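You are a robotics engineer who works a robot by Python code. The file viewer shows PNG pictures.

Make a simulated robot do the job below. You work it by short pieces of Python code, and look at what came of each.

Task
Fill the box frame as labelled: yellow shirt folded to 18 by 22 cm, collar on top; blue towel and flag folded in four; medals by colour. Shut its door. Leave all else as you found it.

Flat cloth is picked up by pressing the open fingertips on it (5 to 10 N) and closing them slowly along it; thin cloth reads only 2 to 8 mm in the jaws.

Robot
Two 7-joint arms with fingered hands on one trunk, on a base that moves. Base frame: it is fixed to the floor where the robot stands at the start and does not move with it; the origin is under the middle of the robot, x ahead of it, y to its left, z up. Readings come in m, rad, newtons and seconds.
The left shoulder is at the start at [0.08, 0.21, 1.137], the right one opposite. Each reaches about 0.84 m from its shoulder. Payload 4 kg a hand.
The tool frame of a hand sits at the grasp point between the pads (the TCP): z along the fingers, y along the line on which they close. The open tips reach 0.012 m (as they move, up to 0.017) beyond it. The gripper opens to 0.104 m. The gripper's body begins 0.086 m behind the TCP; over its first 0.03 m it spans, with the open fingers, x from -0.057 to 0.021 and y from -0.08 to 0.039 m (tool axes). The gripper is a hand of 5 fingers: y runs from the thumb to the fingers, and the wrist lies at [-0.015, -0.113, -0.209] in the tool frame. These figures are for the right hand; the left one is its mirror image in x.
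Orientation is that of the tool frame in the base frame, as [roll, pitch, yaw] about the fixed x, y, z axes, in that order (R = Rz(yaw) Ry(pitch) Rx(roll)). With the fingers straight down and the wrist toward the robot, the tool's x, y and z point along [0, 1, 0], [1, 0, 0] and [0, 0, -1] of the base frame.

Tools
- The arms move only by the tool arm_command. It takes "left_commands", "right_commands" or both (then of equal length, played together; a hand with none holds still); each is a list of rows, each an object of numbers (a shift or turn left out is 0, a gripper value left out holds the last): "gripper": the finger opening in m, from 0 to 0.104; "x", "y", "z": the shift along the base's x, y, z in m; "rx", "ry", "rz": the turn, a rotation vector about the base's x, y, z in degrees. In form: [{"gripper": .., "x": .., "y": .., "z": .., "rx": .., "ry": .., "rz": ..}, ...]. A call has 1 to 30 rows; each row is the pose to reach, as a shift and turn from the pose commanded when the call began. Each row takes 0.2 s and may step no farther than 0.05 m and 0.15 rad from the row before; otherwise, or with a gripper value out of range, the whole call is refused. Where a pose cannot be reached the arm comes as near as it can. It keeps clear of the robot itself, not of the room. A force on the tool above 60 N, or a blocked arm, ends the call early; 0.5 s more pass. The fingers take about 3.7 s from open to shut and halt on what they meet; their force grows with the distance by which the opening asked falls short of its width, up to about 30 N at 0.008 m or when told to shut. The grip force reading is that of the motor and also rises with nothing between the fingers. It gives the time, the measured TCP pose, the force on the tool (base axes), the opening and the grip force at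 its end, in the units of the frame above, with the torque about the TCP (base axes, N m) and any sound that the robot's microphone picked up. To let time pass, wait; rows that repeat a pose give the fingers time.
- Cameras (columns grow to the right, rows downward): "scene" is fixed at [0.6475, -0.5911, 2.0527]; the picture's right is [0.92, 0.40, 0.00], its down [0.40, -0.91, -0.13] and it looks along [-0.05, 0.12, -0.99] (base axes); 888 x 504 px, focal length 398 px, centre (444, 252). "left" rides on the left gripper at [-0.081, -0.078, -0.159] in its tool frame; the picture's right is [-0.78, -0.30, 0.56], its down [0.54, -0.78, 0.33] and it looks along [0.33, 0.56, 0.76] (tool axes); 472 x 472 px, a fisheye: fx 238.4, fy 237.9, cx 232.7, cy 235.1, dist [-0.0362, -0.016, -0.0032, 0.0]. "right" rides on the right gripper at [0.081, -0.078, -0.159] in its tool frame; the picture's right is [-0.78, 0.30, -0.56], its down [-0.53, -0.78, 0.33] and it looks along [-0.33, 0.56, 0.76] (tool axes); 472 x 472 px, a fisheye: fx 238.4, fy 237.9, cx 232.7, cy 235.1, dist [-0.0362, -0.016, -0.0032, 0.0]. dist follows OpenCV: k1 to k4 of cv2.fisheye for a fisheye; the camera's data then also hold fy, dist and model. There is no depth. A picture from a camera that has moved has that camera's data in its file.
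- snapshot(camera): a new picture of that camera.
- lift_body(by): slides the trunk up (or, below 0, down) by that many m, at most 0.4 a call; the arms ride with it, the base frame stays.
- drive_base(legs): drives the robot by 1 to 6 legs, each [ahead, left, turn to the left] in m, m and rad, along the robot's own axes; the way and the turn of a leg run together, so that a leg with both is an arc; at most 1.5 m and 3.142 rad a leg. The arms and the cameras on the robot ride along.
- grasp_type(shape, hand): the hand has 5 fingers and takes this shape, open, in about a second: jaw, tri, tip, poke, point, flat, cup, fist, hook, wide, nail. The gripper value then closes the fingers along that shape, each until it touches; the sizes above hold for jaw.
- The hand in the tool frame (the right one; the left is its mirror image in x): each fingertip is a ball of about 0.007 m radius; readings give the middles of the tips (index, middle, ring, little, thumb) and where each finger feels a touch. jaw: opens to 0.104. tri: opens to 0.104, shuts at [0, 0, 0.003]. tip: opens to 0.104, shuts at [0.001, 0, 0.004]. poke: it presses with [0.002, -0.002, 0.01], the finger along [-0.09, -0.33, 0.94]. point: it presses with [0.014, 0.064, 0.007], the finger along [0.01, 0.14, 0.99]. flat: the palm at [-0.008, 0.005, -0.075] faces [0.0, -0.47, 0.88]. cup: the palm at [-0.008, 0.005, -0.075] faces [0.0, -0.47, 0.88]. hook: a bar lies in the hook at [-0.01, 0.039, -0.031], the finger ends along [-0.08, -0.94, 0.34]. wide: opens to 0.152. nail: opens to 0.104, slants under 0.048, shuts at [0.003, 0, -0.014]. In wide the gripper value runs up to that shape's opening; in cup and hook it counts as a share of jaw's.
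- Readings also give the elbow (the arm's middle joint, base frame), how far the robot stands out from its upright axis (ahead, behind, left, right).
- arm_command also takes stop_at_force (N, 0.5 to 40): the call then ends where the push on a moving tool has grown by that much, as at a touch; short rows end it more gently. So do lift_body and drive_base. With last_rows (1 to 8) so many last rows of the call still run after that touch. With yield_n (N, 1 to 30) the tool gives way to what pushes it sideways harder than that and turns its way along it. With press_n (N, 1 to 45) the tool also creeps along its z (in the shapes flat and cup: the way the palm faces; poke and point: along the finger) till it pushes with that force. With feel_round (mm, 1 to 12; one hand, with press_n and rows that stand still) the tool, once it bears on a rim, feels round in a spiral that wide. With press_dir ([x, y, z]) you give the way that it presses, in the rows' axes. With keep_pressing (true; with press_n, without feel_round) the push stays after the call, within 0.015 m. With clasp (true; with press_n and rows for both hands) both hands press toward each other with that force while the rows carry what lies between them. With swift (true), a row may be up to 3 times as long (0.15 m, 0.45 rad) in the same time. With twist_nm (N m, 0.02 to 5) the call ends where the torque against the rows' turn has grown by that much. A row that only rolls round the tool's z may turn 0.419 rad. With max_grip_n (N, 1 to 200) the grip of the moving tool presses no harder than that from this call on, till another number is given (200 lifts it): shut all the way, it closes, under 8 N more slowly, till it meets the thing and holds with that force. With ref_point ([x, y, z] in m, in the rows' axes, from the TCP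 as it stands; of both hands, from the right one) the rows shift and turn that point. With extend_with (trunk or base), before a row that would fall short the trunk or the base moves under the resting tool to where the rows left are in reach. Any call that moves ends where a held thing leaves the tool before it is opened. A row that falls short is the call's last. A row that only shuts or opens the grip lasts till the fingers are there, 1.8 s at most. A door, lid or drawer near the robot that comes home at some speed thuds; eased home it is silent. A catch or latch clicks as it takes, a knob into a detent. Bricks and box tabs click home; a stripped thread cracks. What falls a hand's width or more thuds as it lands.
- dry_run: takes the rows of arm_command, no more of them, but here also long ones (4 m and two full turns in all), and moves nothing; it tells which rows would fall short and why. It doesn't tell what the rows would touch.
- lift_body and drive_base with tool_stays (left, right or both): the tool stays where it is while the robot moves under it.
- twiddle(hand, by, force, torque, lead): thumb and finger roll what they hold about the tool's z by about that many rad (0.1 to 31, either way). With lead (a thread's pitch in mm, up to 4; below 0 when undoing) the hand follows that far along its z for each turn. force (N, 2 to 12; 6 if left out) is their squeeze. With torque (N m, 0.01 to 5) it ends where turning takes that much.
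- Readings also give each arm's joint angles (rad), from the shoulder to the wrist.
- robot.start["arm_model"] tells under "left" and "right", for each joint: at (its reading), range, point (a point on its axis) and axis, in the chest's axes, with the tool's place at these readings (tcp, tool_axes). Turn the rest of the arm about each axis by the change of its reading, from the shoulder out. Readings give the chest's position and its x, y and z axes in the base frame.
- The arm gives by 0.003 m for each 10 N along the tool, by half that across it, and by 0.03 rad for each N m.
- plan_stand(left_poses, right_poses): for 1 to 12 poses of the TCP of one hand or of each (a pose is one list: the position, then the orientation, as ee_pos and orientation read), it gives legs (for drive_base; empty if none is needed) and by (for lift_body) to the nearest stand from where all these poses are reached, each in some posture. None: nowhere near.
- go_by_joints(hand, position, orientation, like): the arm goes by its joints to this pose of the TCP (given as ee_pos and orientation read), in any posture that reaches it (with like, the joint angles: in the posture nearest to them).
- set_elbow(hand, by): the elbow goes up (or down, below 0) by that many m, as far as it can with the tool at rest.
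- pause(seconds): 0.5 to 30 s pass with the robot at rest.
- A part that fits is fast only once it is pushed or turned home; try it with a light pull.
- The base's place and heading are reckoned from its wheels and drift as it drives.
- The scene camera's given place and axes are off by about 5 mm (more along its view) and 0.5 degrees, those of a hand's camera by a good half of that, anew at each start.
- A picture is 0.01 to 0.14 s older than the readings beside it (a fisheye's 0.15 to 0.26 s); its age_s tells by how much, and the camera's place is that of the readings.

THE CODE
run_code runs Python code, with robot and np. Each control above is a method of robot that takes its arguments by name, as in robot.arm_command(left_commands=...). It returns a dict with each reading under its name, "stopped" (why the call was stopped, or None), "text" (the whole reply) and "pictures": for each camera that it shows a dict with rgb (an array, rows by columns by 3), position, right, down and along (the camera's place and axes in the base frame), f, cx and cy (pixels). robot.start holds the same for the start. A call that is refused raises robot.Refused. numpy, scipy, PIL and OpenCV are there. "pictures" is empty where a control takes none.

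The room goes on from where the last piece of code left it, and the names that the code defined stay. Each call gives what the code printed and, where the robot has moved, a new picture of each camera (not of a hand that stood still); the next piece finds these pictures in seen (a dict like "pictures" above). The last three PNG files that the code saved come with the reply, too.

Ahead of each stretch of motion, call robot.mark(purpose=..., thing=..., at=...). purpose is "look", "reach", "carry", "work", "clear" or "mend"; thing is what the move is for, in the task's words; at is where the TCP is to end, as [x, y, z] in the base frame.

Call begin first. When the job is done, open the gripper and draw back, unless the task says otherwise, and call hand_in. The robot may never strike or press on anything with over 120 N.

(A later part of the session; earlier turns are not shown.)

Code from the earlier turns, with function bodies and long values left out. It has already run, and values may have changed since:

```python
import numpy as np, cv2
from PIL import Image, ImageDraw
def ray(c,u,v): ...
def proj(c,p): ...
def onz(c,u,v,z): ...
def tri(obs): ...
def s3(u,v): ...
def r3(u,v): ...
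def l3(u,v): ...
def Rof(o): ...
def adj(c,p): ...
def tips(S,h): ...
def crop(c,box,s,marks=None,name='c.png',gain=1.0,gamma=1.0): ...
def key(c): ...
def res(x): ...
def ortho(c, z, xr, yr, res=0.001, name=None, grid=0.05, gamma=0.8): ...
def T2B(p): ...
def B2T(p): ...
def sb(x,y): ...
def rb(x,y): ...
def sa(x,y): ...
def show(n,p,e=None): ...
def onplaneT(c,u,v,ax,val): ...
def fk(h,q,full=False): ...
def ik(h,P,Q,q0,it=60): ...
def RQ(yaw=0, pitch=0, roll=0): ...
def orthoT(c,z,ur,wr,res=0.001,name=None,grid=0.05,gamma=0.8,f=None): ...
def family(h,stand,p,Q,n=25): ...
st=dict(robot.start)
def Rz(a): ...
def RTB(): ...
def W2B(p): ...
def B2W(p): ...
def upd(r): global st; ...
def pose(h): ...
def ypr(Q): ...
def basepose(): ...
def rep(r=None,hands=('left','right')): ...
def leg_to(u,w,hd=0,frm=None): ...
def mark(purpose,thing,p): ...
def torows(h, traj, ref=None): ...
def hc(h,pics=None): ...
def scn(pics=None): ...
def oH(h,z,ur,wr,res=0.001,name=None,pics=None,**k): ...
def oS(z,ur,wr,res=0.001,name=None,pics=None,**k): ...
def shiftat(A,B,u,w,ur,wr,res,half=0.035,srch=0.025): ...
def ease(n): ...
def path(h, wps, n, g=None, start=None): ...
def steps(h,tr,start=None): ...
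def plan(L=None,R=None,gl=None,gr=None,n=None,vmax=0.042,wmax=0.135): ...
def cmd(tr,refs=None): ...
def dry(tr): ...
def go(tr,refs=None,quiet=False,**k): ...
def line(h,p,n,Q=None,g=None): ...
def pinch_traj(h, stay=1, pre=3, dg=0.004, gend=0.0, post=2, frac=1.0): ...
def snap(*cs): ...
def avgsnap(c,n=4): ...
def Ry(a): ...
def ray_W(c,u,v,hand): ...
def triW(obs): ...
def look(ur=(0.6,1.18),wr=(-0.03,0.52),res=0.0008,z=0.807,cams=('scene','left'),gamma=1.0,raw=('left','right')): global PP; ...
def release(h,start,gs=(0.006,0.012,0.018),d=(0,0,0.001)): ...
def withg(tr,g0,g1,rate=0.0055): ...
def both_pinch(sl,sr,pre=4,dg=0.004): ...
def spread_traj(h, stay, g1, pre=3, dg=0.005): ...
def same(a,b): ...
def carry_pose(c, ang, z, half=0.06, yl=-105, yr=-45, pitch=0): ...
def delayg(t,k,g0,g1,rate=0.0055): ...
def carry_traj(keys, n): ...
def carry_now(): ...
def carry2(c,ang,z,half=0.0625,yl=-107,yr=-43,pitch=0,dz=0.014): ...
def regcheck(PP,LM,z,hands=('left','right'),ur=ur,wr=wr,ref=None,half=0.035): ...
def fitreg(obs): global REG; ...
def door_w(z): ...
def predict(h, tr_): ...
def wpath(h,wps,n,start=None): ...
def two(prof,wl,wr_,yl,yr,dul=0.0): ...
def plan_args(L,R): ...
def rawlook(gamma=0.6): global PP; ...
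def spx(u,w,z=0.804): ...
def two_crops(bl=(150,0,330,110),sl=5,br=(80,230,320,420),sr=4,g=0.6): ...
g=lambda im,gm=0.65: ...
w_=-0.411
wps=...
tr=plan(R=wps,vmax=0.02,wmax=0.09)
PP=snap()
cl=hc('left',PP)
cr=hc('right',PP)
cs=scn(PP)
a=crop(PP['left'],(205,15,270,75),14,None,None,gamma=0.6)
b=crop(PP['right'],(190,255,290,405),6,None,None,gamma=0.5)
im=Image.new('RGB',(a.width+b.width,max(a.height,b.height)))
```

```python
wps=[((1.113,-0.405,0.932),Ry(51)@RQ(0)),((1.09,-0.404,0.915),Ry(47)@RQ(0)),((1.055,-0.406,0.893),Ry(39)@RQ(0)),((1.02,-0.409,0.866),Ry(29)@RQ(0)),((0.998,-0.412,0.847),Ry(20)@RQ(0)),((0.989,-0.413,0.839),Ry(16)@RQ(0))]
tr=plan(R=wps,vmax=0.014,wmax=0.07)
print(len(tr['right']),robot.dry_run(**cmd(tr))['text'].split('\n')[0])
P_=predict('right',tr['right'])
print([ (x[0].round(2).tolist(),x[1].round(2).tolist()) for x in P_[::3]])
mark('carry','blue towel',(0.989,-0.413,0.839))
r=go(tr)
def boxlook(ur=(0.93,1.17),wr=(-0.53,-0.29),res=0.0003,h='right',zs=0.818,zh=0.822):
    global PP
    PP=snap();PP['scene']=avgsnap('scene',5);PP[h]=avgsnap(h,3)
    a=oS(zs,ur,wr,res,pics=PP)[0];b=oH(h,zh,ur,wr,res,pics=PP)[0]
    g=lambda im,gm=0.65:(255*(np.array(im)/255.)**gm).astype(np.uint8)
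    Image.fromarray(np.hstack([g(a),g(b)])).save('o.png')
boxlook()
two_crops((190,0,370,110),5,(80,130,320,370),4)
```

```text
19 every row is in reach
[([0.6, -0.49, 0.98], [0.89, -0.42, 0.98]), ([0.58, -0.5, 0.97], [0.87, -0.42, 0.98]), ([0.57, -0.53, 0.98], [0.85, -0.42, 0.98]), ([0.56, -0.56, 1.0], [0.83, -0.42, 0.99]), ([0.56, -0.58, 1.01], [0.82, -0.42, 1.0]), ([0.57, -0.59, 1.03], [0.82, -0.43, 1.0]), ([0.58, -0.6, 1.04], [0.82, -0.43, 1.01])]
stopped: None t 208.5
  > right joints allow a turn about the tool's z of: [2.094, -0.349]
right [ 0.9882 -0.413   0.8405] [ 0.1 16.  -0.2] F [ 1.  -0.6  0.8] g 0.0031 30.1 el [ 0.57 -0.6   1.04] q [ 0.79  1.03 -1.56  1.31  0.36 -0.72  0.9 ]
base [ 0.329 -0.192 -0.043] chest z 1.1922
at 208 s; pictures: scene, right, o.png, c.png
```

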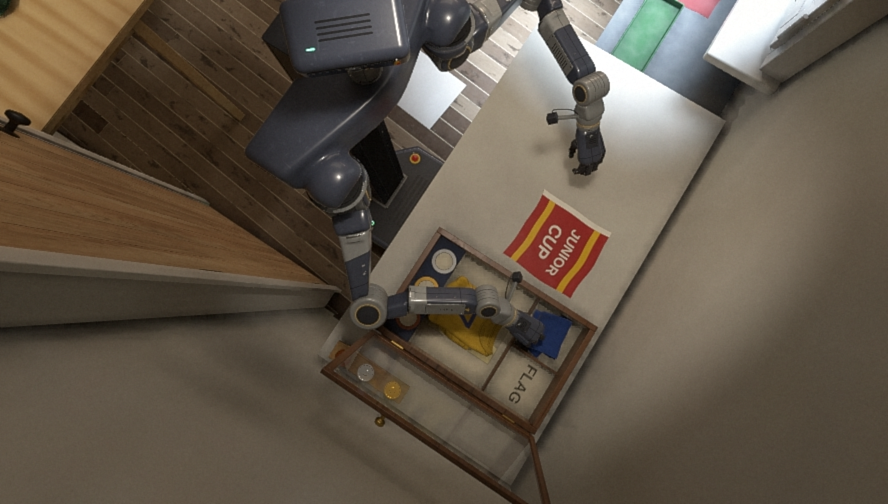

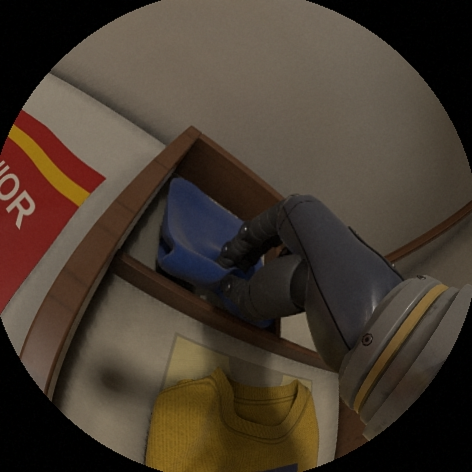

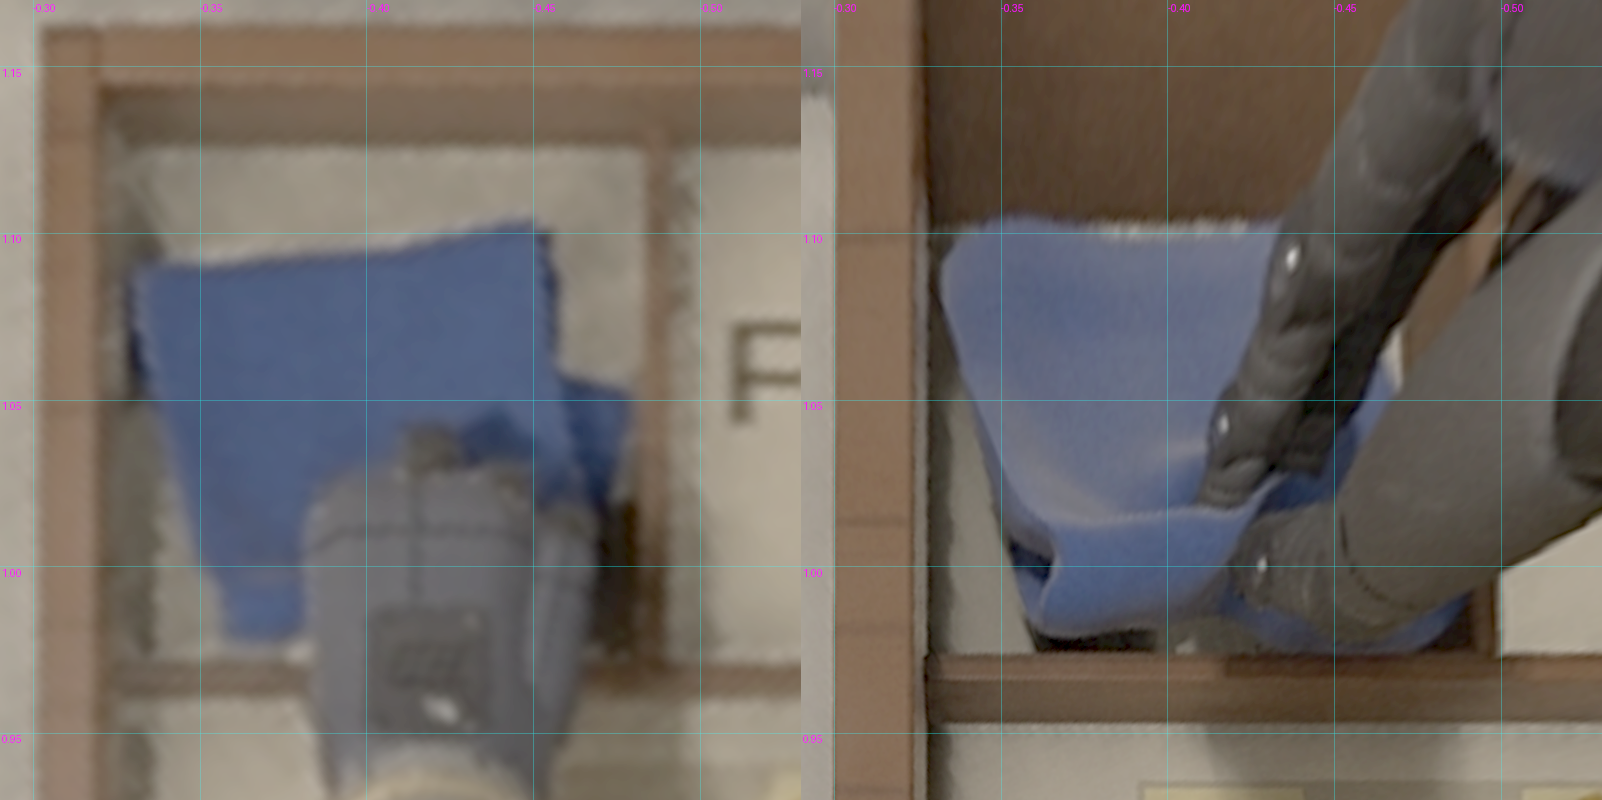

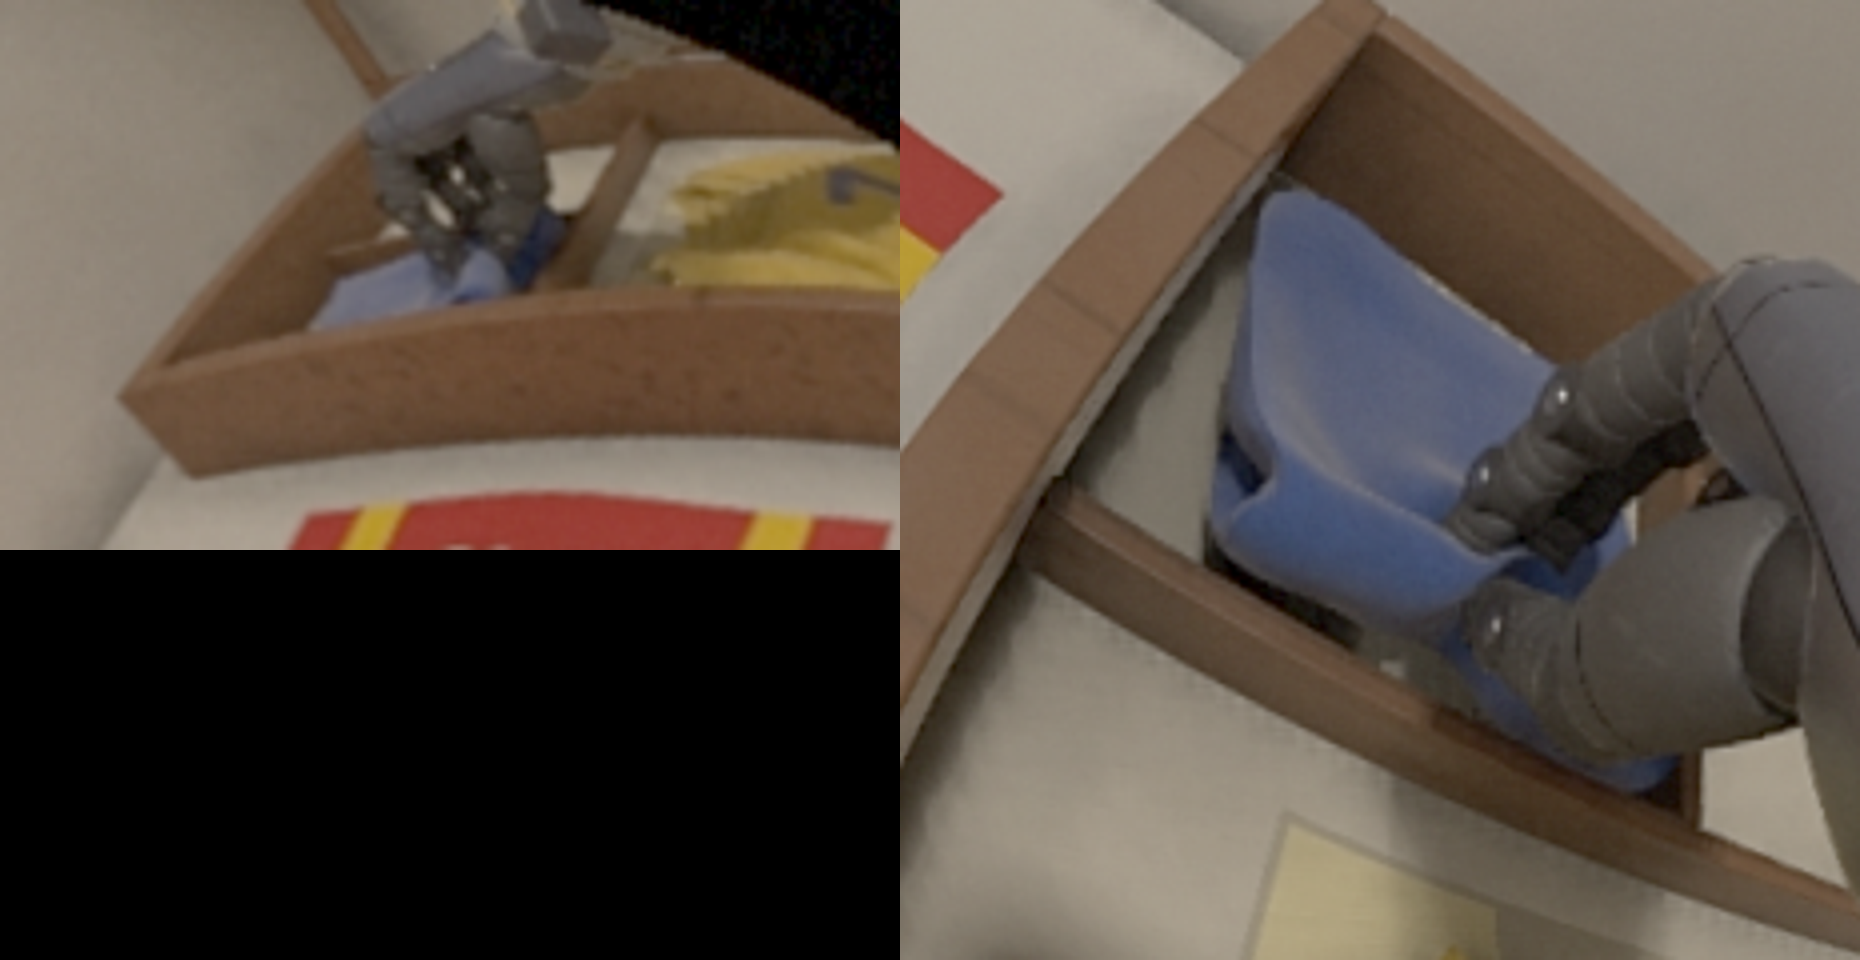

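```python
mark('work','blue towel',(1.027,-0.419,0.829))
tr=plan(R=[((0.997,-0.413,0.831),Ry(6)@RQ(0))],n=3,wmax=0.07)
r=go(tr,quiet=True)
p,Q=pose('right')
t=[(p,Q,None)]*3+line('right',(1.027,-0.419,p[2]),6,Ry(6)@RQ(10))
r=go({'right':t},press_n=5)
boxlook()
two_crops((190,0,370,110),5,(80,130,320,370),4)
```

```text
stopped: None t 211.9
  > right joints allow a turn about the tool's z of: [1.571, -0.873]
right [ 1.0273 -0.4188  0.8298] [10.   5.7 -1.1] F [-0.9  0.4  2.5] g 0.0031 30.0 el [ 0.62 -0.57  1.08] q [ 0.6   1.18 -1.52  0.93  1.   -0.66  0.3 ]
base [ 0.329 -0.192 -0.043] chest z 1.1923
at 212 s; pictures: scene, right, o.png, c.png
```

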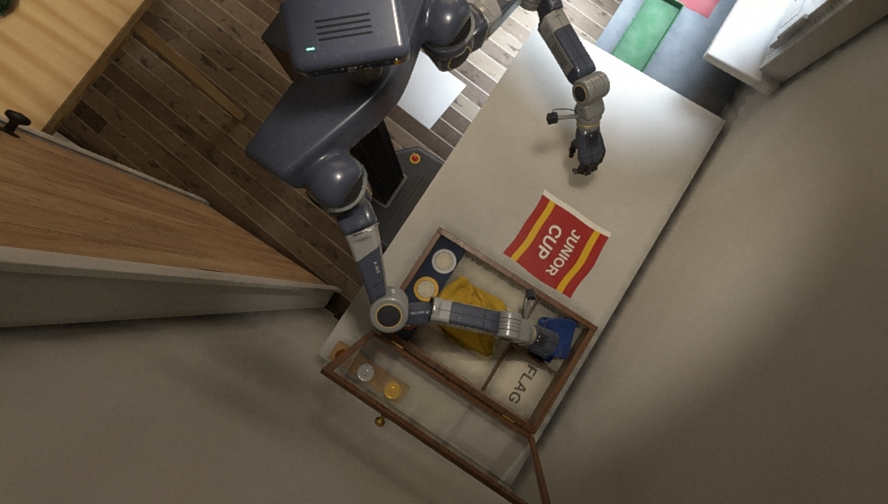

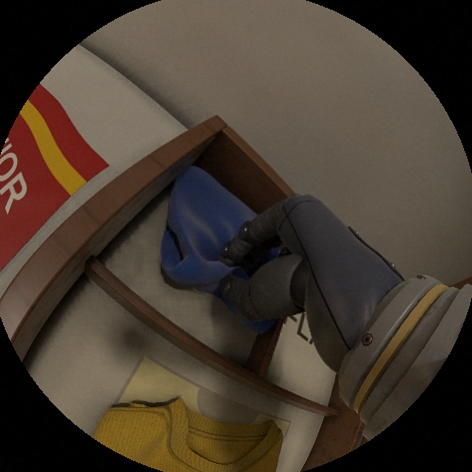

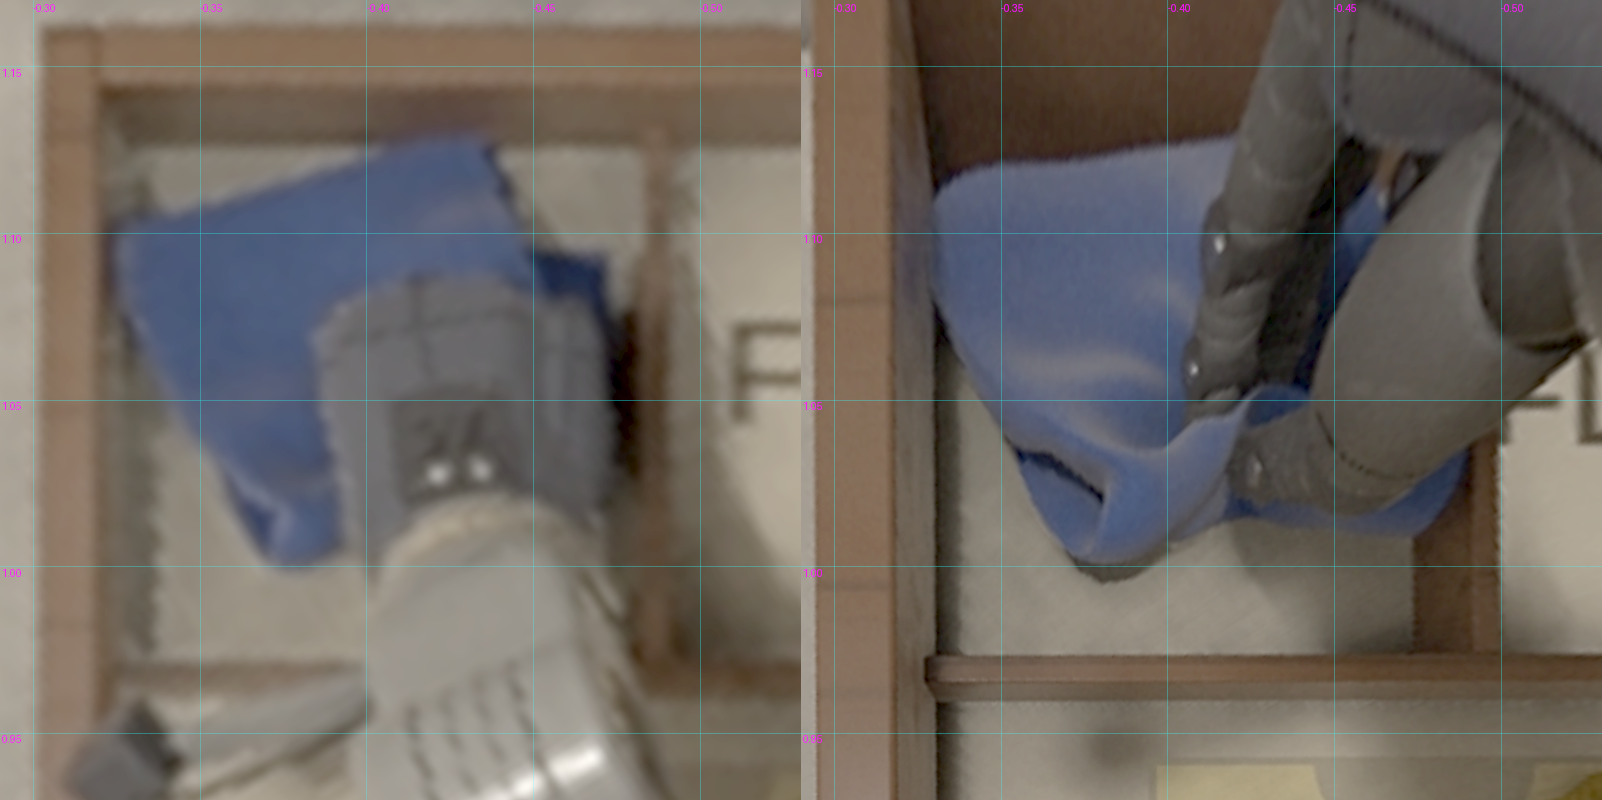

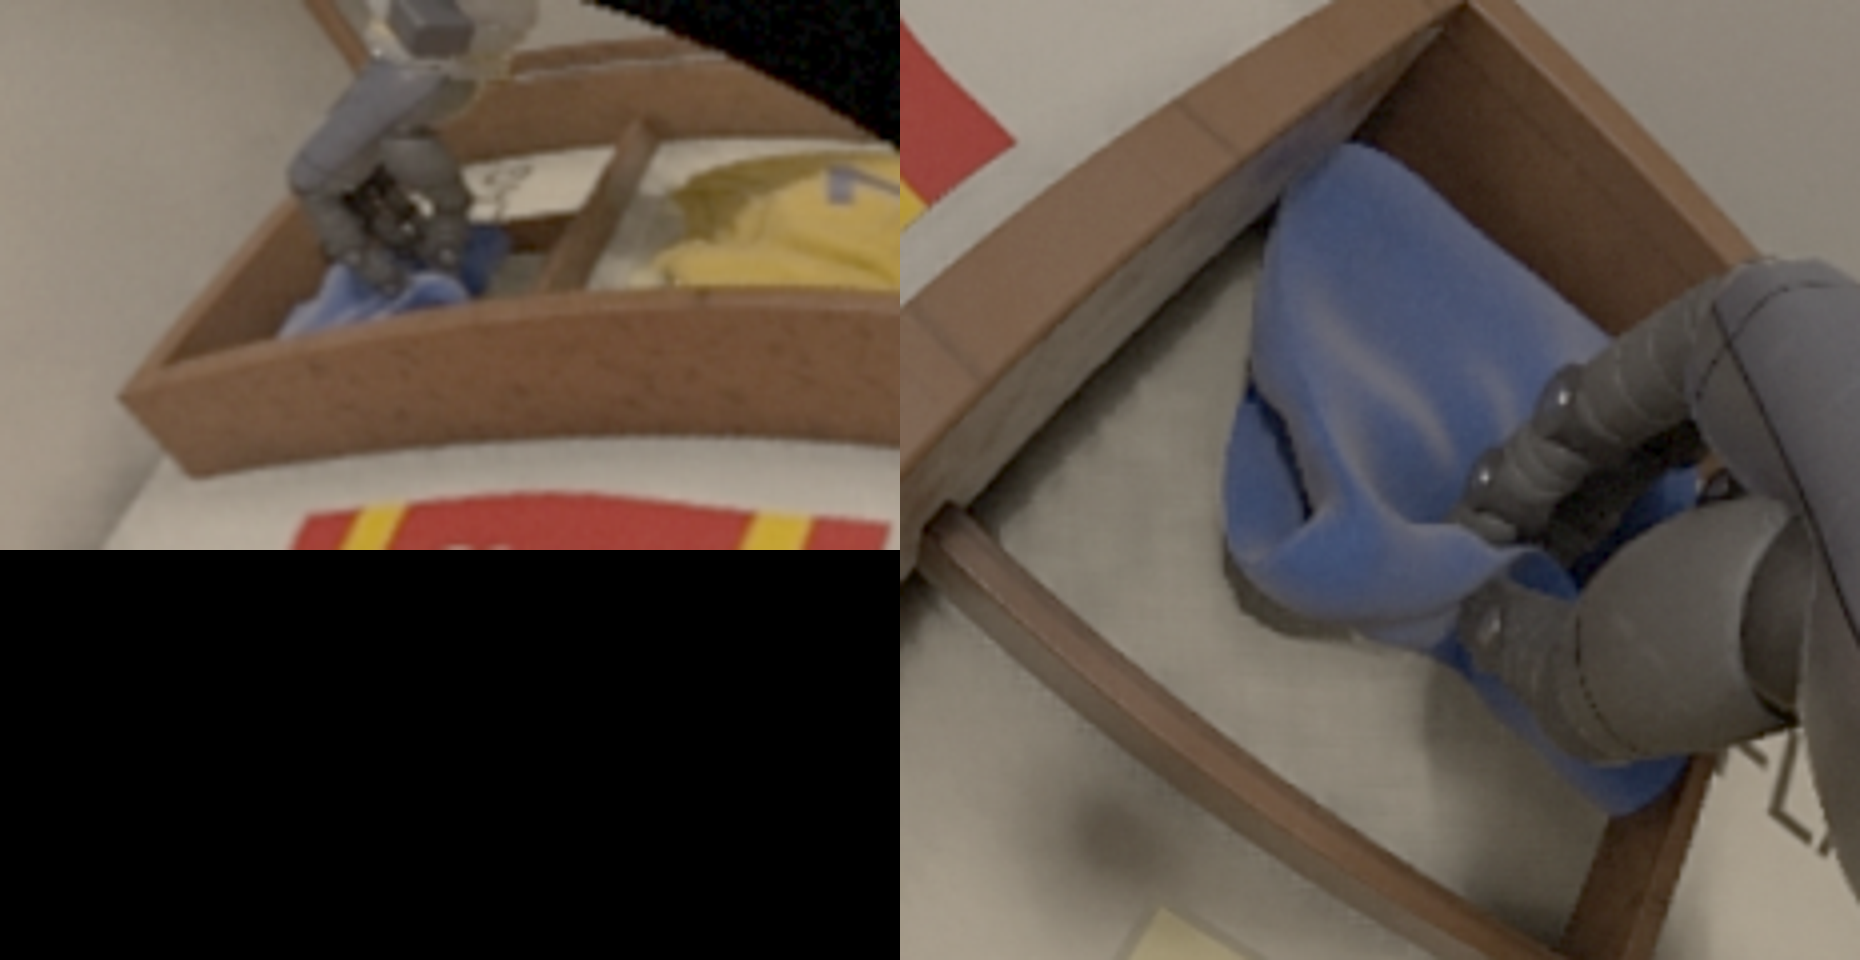

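```python
wps=[((1.017,-0.417,0.843),Ry(22)@RQ(5)),((0.998,-0.413,0.852),Ry(42)@RQ(0))]
tr=plan(R=wps,vmax=0.012,wmax=0.09)
print(len(tr['right']),robot.dry_run(**cmd(tr))['text'].split('\n')[0])
P_=predict('right',tr['right'])
print([ (x[0].round(2).tolist(),x[1].round(2).tolist()) for x in P_[::3]])
mark('work','blue towel',(0.998,-0.413,0.852))
r=go(tr)
boxlook()
two_crops((190,0,370,110),5,(80,130,320,370),4)
```

```text
10 every row is in reach
[([0.62, -0.57, 1.07], [0.89, -0.45, 1.02]), ([0.58, -0.59, 1.04], [0.85, -0.44, 1.0]), ([0.53, -0.56, 0.97], [0.8, -0.44, 0.96]), ([0.48, -0.51, 0.92], [0.77, -0.43, 0.93])]
stopped: None t 214.4
  > right joints allow a turn about the tool's z of: [3.665, -5.411]
right [ 0.998  -0.4134  0.8504] [ 0.2 42.  -0.3] F [ 2.5 -2.1  0. ] g 0.0021 30.0 el [ 0.48 -0.51  0.92] q [ 0.82  0.47 -1.11  1.32 -0.53 -0.28  0.98]
base [ 0.329 -0.192 -0.043] chest z 1.1922
at 214 s; pictures: scene, right, o.png, c.png
```

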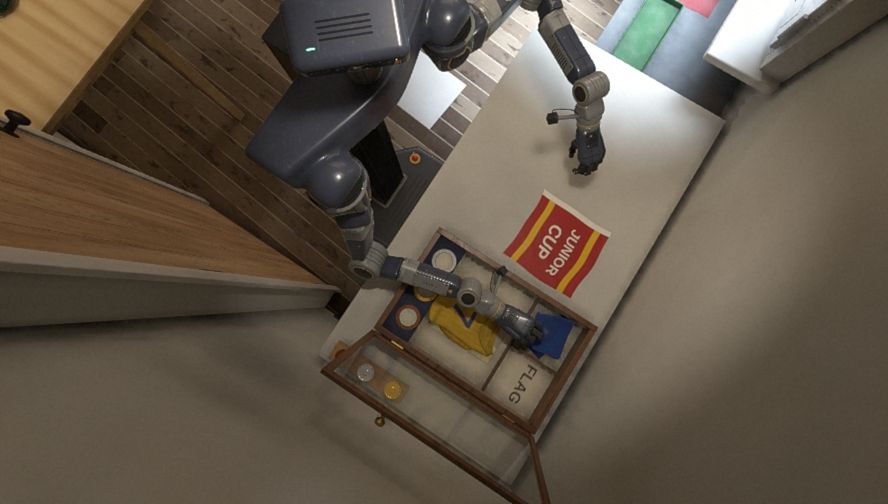

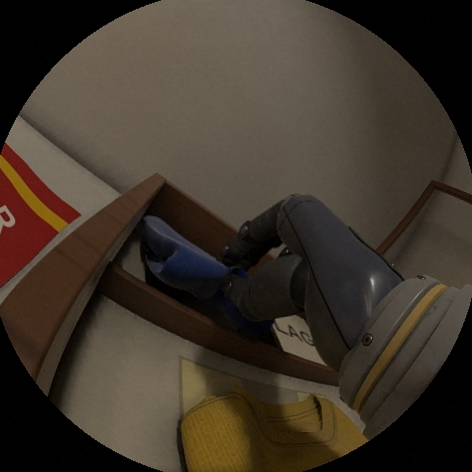

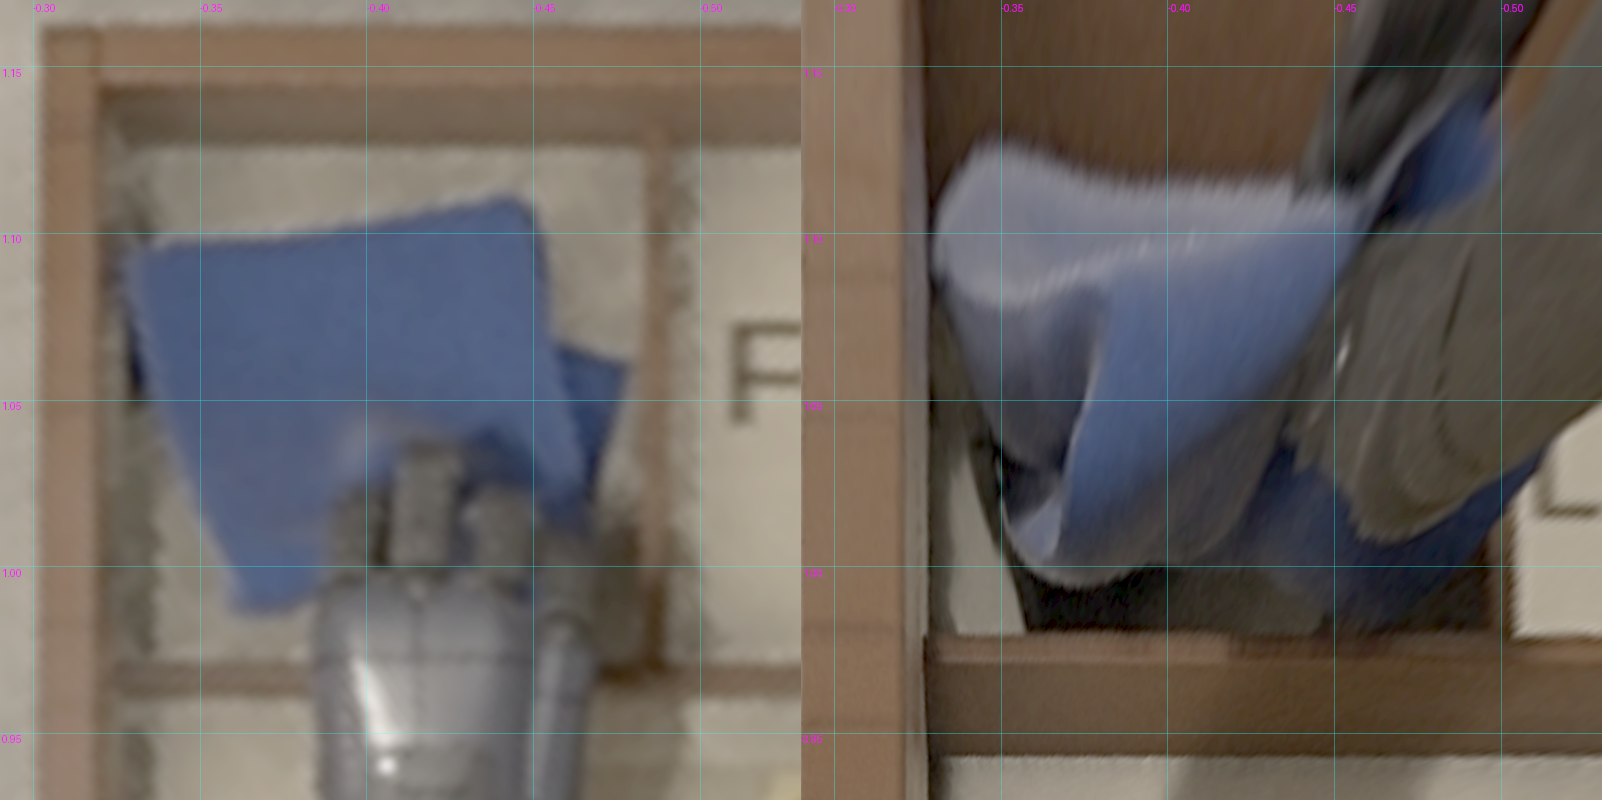

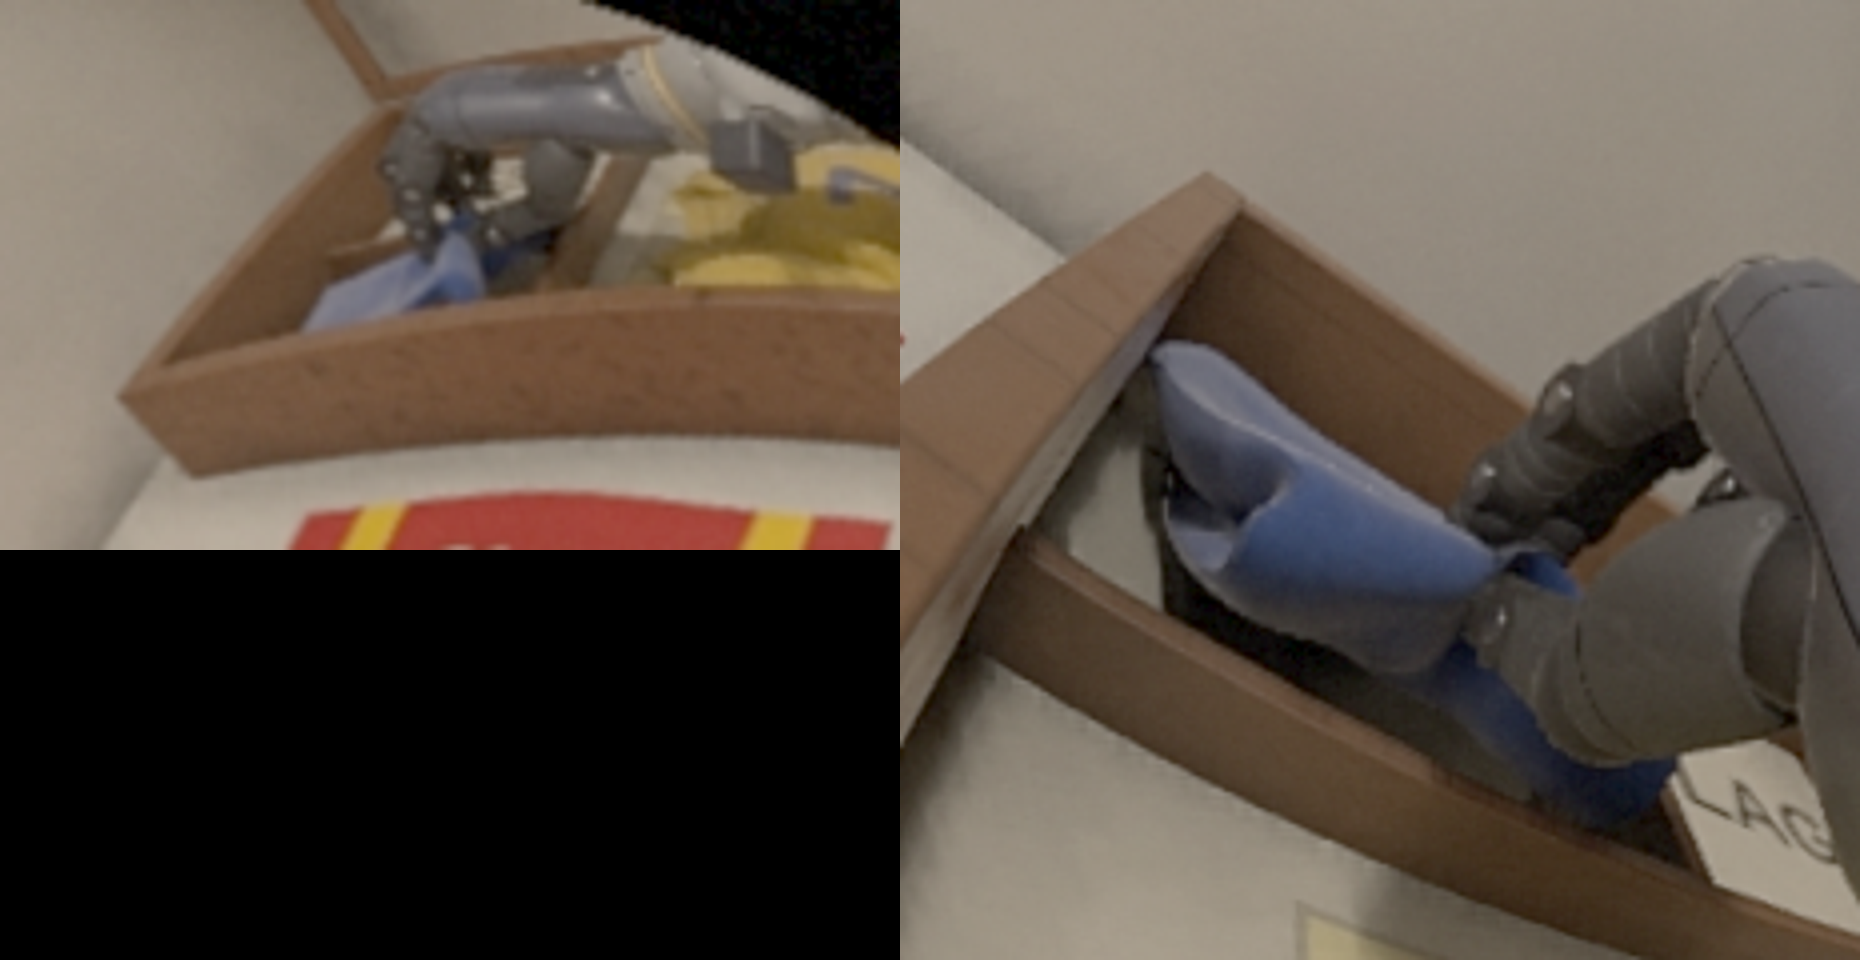

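```python
p,Q=pose('right')
t=release('right',(p,Q),gs=(0.007,0.0125,0.018,0.023),d=(-0.001,0,0.002))
t2=wpath('right',[((0.985,-0.415,0.885),Ry(30)@RQ(0)),((0.99,-0.43,0.915),Ry(12)@RQ(0))],7,start=t[-1][:2])
t=t+[(a,b,0.026) for a,b,_ in t2]
tr={'right':t};print(steps('right',t))
P_=predict('right',t);print([ (x[0].round(2).tolist(),x[1].round(2).tolist()) for x in P_[::2]])
assert min(x[0][2] for x in P_)>0.91
mark('clear','blue towel',(0.99,-0.43,0.915))
r=go(tr)
boxlook()
two_crops((190,0,370,110),5,(80,180,320,400),4)
```

```text
(np.float64(0.011013132982636478), 0.09766554159318828)
[([0.48, -0.51, 0.92], [0.77, -0.43, 0.93]), ([0.48, -0.51, 0.92], [0.77, -0.43, 0.94]), ([0.49, -0.53, 0.94], [0.77, -0.43, 0.96]), ([0.52, -0.57, 0.98], [0.78, -0.43, 1.01]), ([0.56, -0.6, 1.03], [0.81, -0.44, 1.07]), ([0.58, -0.6, 1.06], [0.84, -0.45, 1.1])]
stopped: None t 217.1
  > right joints allow a turn about the tool's z of: [2.094, -1.745]
right [ 0.9904 -0.4301  0.915 ] [-0.4 12.   0. ] F [ 0.2 -0.6 -2.1] g 0.0255 0.0 el [ 0.58 -0.6   1.06] q [ 0.78  1.11 -1.34  1.37  0.6  -0.95  0.64]
base [ 0.329 -0.192 -0.043] chest z 1.1918
at 217 s; pictures: scene, right, o.png, c.png
```

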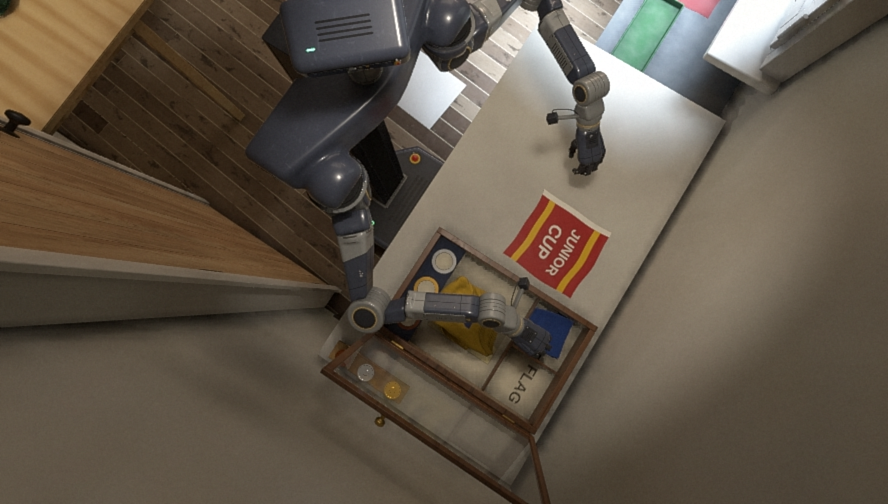

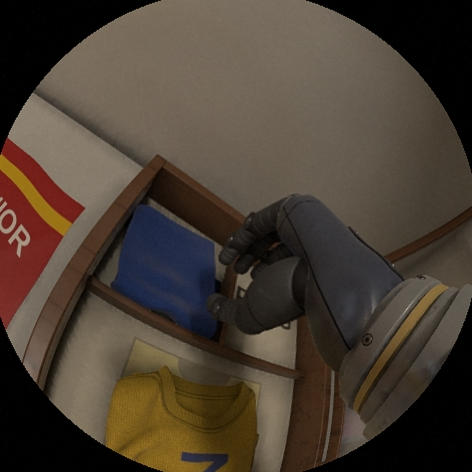

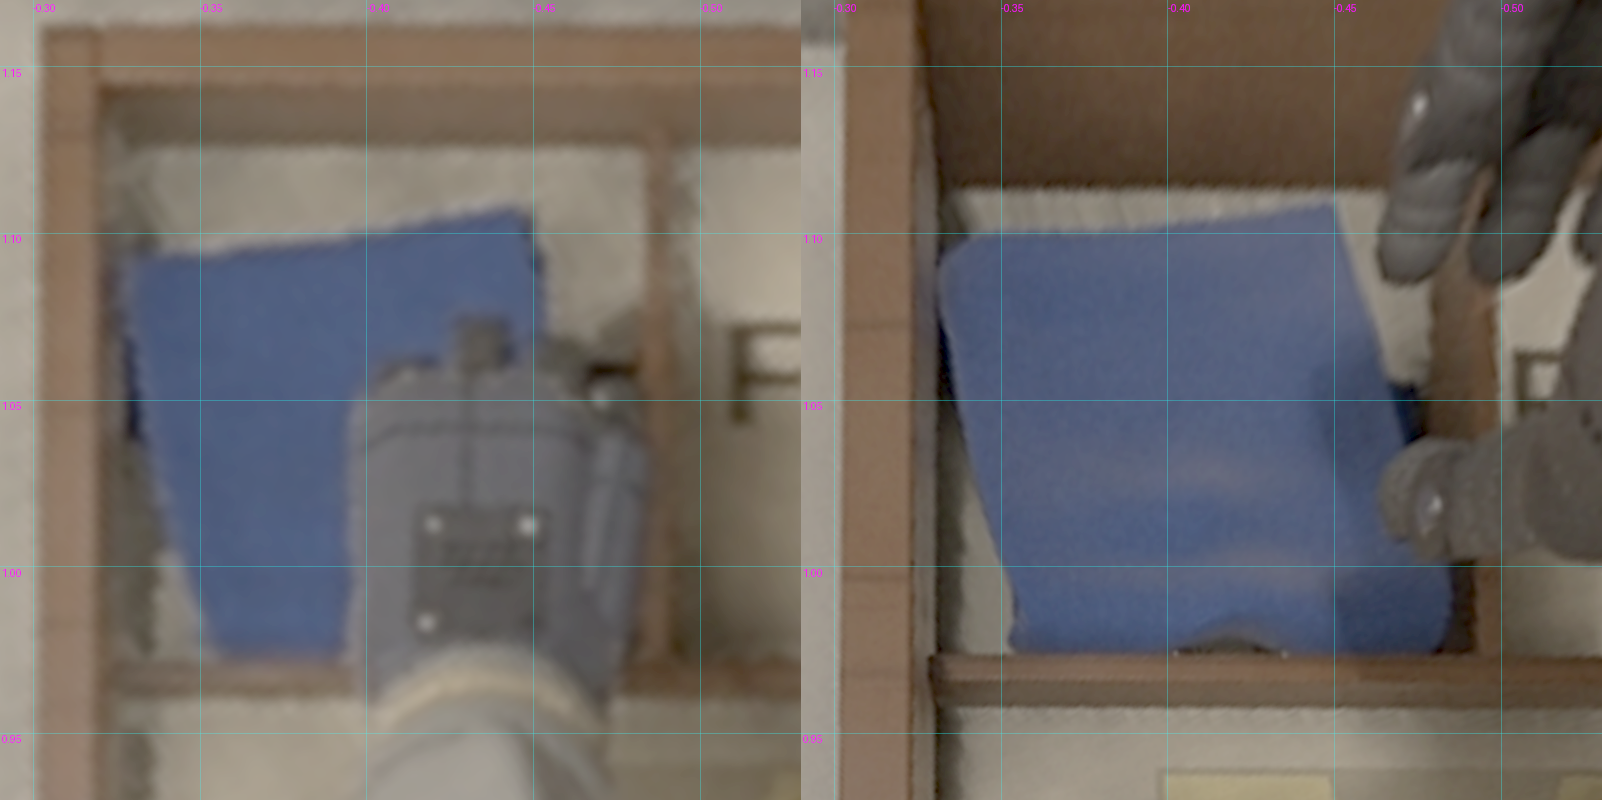

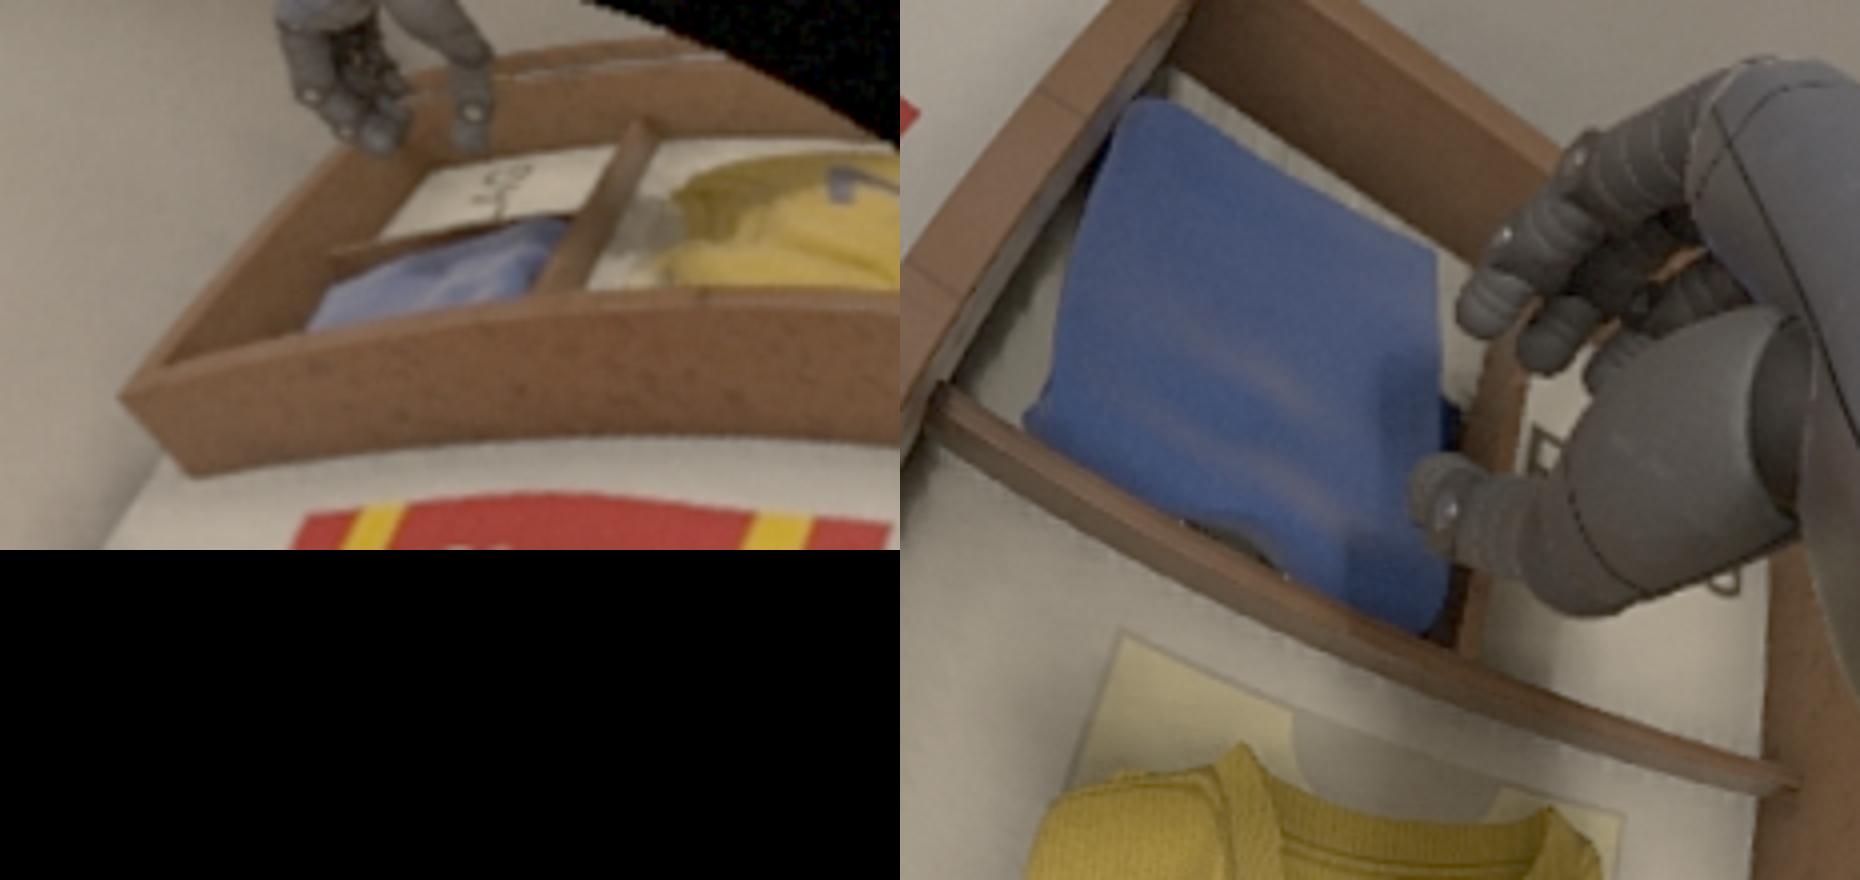

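```python
mark('mend','blue towel',(1.095,-0.44,0.83))
r=robot.grasp_type(shape='poke',hand='right');rep(r,('right',))
print([k for k in st.keys()])
def tipsW(h): return np.array([B2W(np.array(x)) for x in st[[k for k in st if k.startswith(h) and 'tip' in k][0]]])
p,Q=pose('right');print(((tipsW('right')-p)@Q).round(3))
PP=snap();two_crops((190,0,370,110),5,(80,180,320,400),4)
```

```text
stopped: None t 218.7
right [ 0.9905 -0.4303  0.9151] [-0.4 12.1  0. ] F [ 0.3 -0.6 -2. ] g 0.0 0.1 el [ 0.58 -0.6   1.05] q [ 0.78  1.11 -1.34  1.37  0.6  -0.95  0.64]
base [ 0.329 -0.192 -0.043] chest z 1.1918
['stopped', 'text', 'clock', 'left_ee_pos', 'left_orientation', 'left_contact_force', 'left_ft_torque', 'left_grip_width', 'left_gripper_force', 'left_shape', 'left_fingertips', 'left_joint angles', 'left_elbow', 'right_ee_pos', 'right_orientation', 'right_contact_force', 'right_ft_torque', 'right_grip_width', 'right_gripper_force', 'right_shape', 'right_fingertips', 'right_joint angles', 'right_elbow', 'trunk travel left (down, up)', 'robot x, y, heading', 'stands out', 'chest position', 'chest axes', 'pictures', 'arm_model', "left joints allow a turn about the tool's z of", "right joints allow a turn about the tool's z of", 'stopped in row 9 (left hand)', 'left_mean force', 'right_mean force', 'left_touch', 'right_touch']
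[[ 0.435 -1.164  0.681]
 [ 0.424 -1.182  0.726]
 [ 0.418 -1.198  0.729]
 [ 0.413 -1.21   0.733]
 [ 0.431 -1.162  0.725]]
at 219 s; pictures: scene, right, c.png
```

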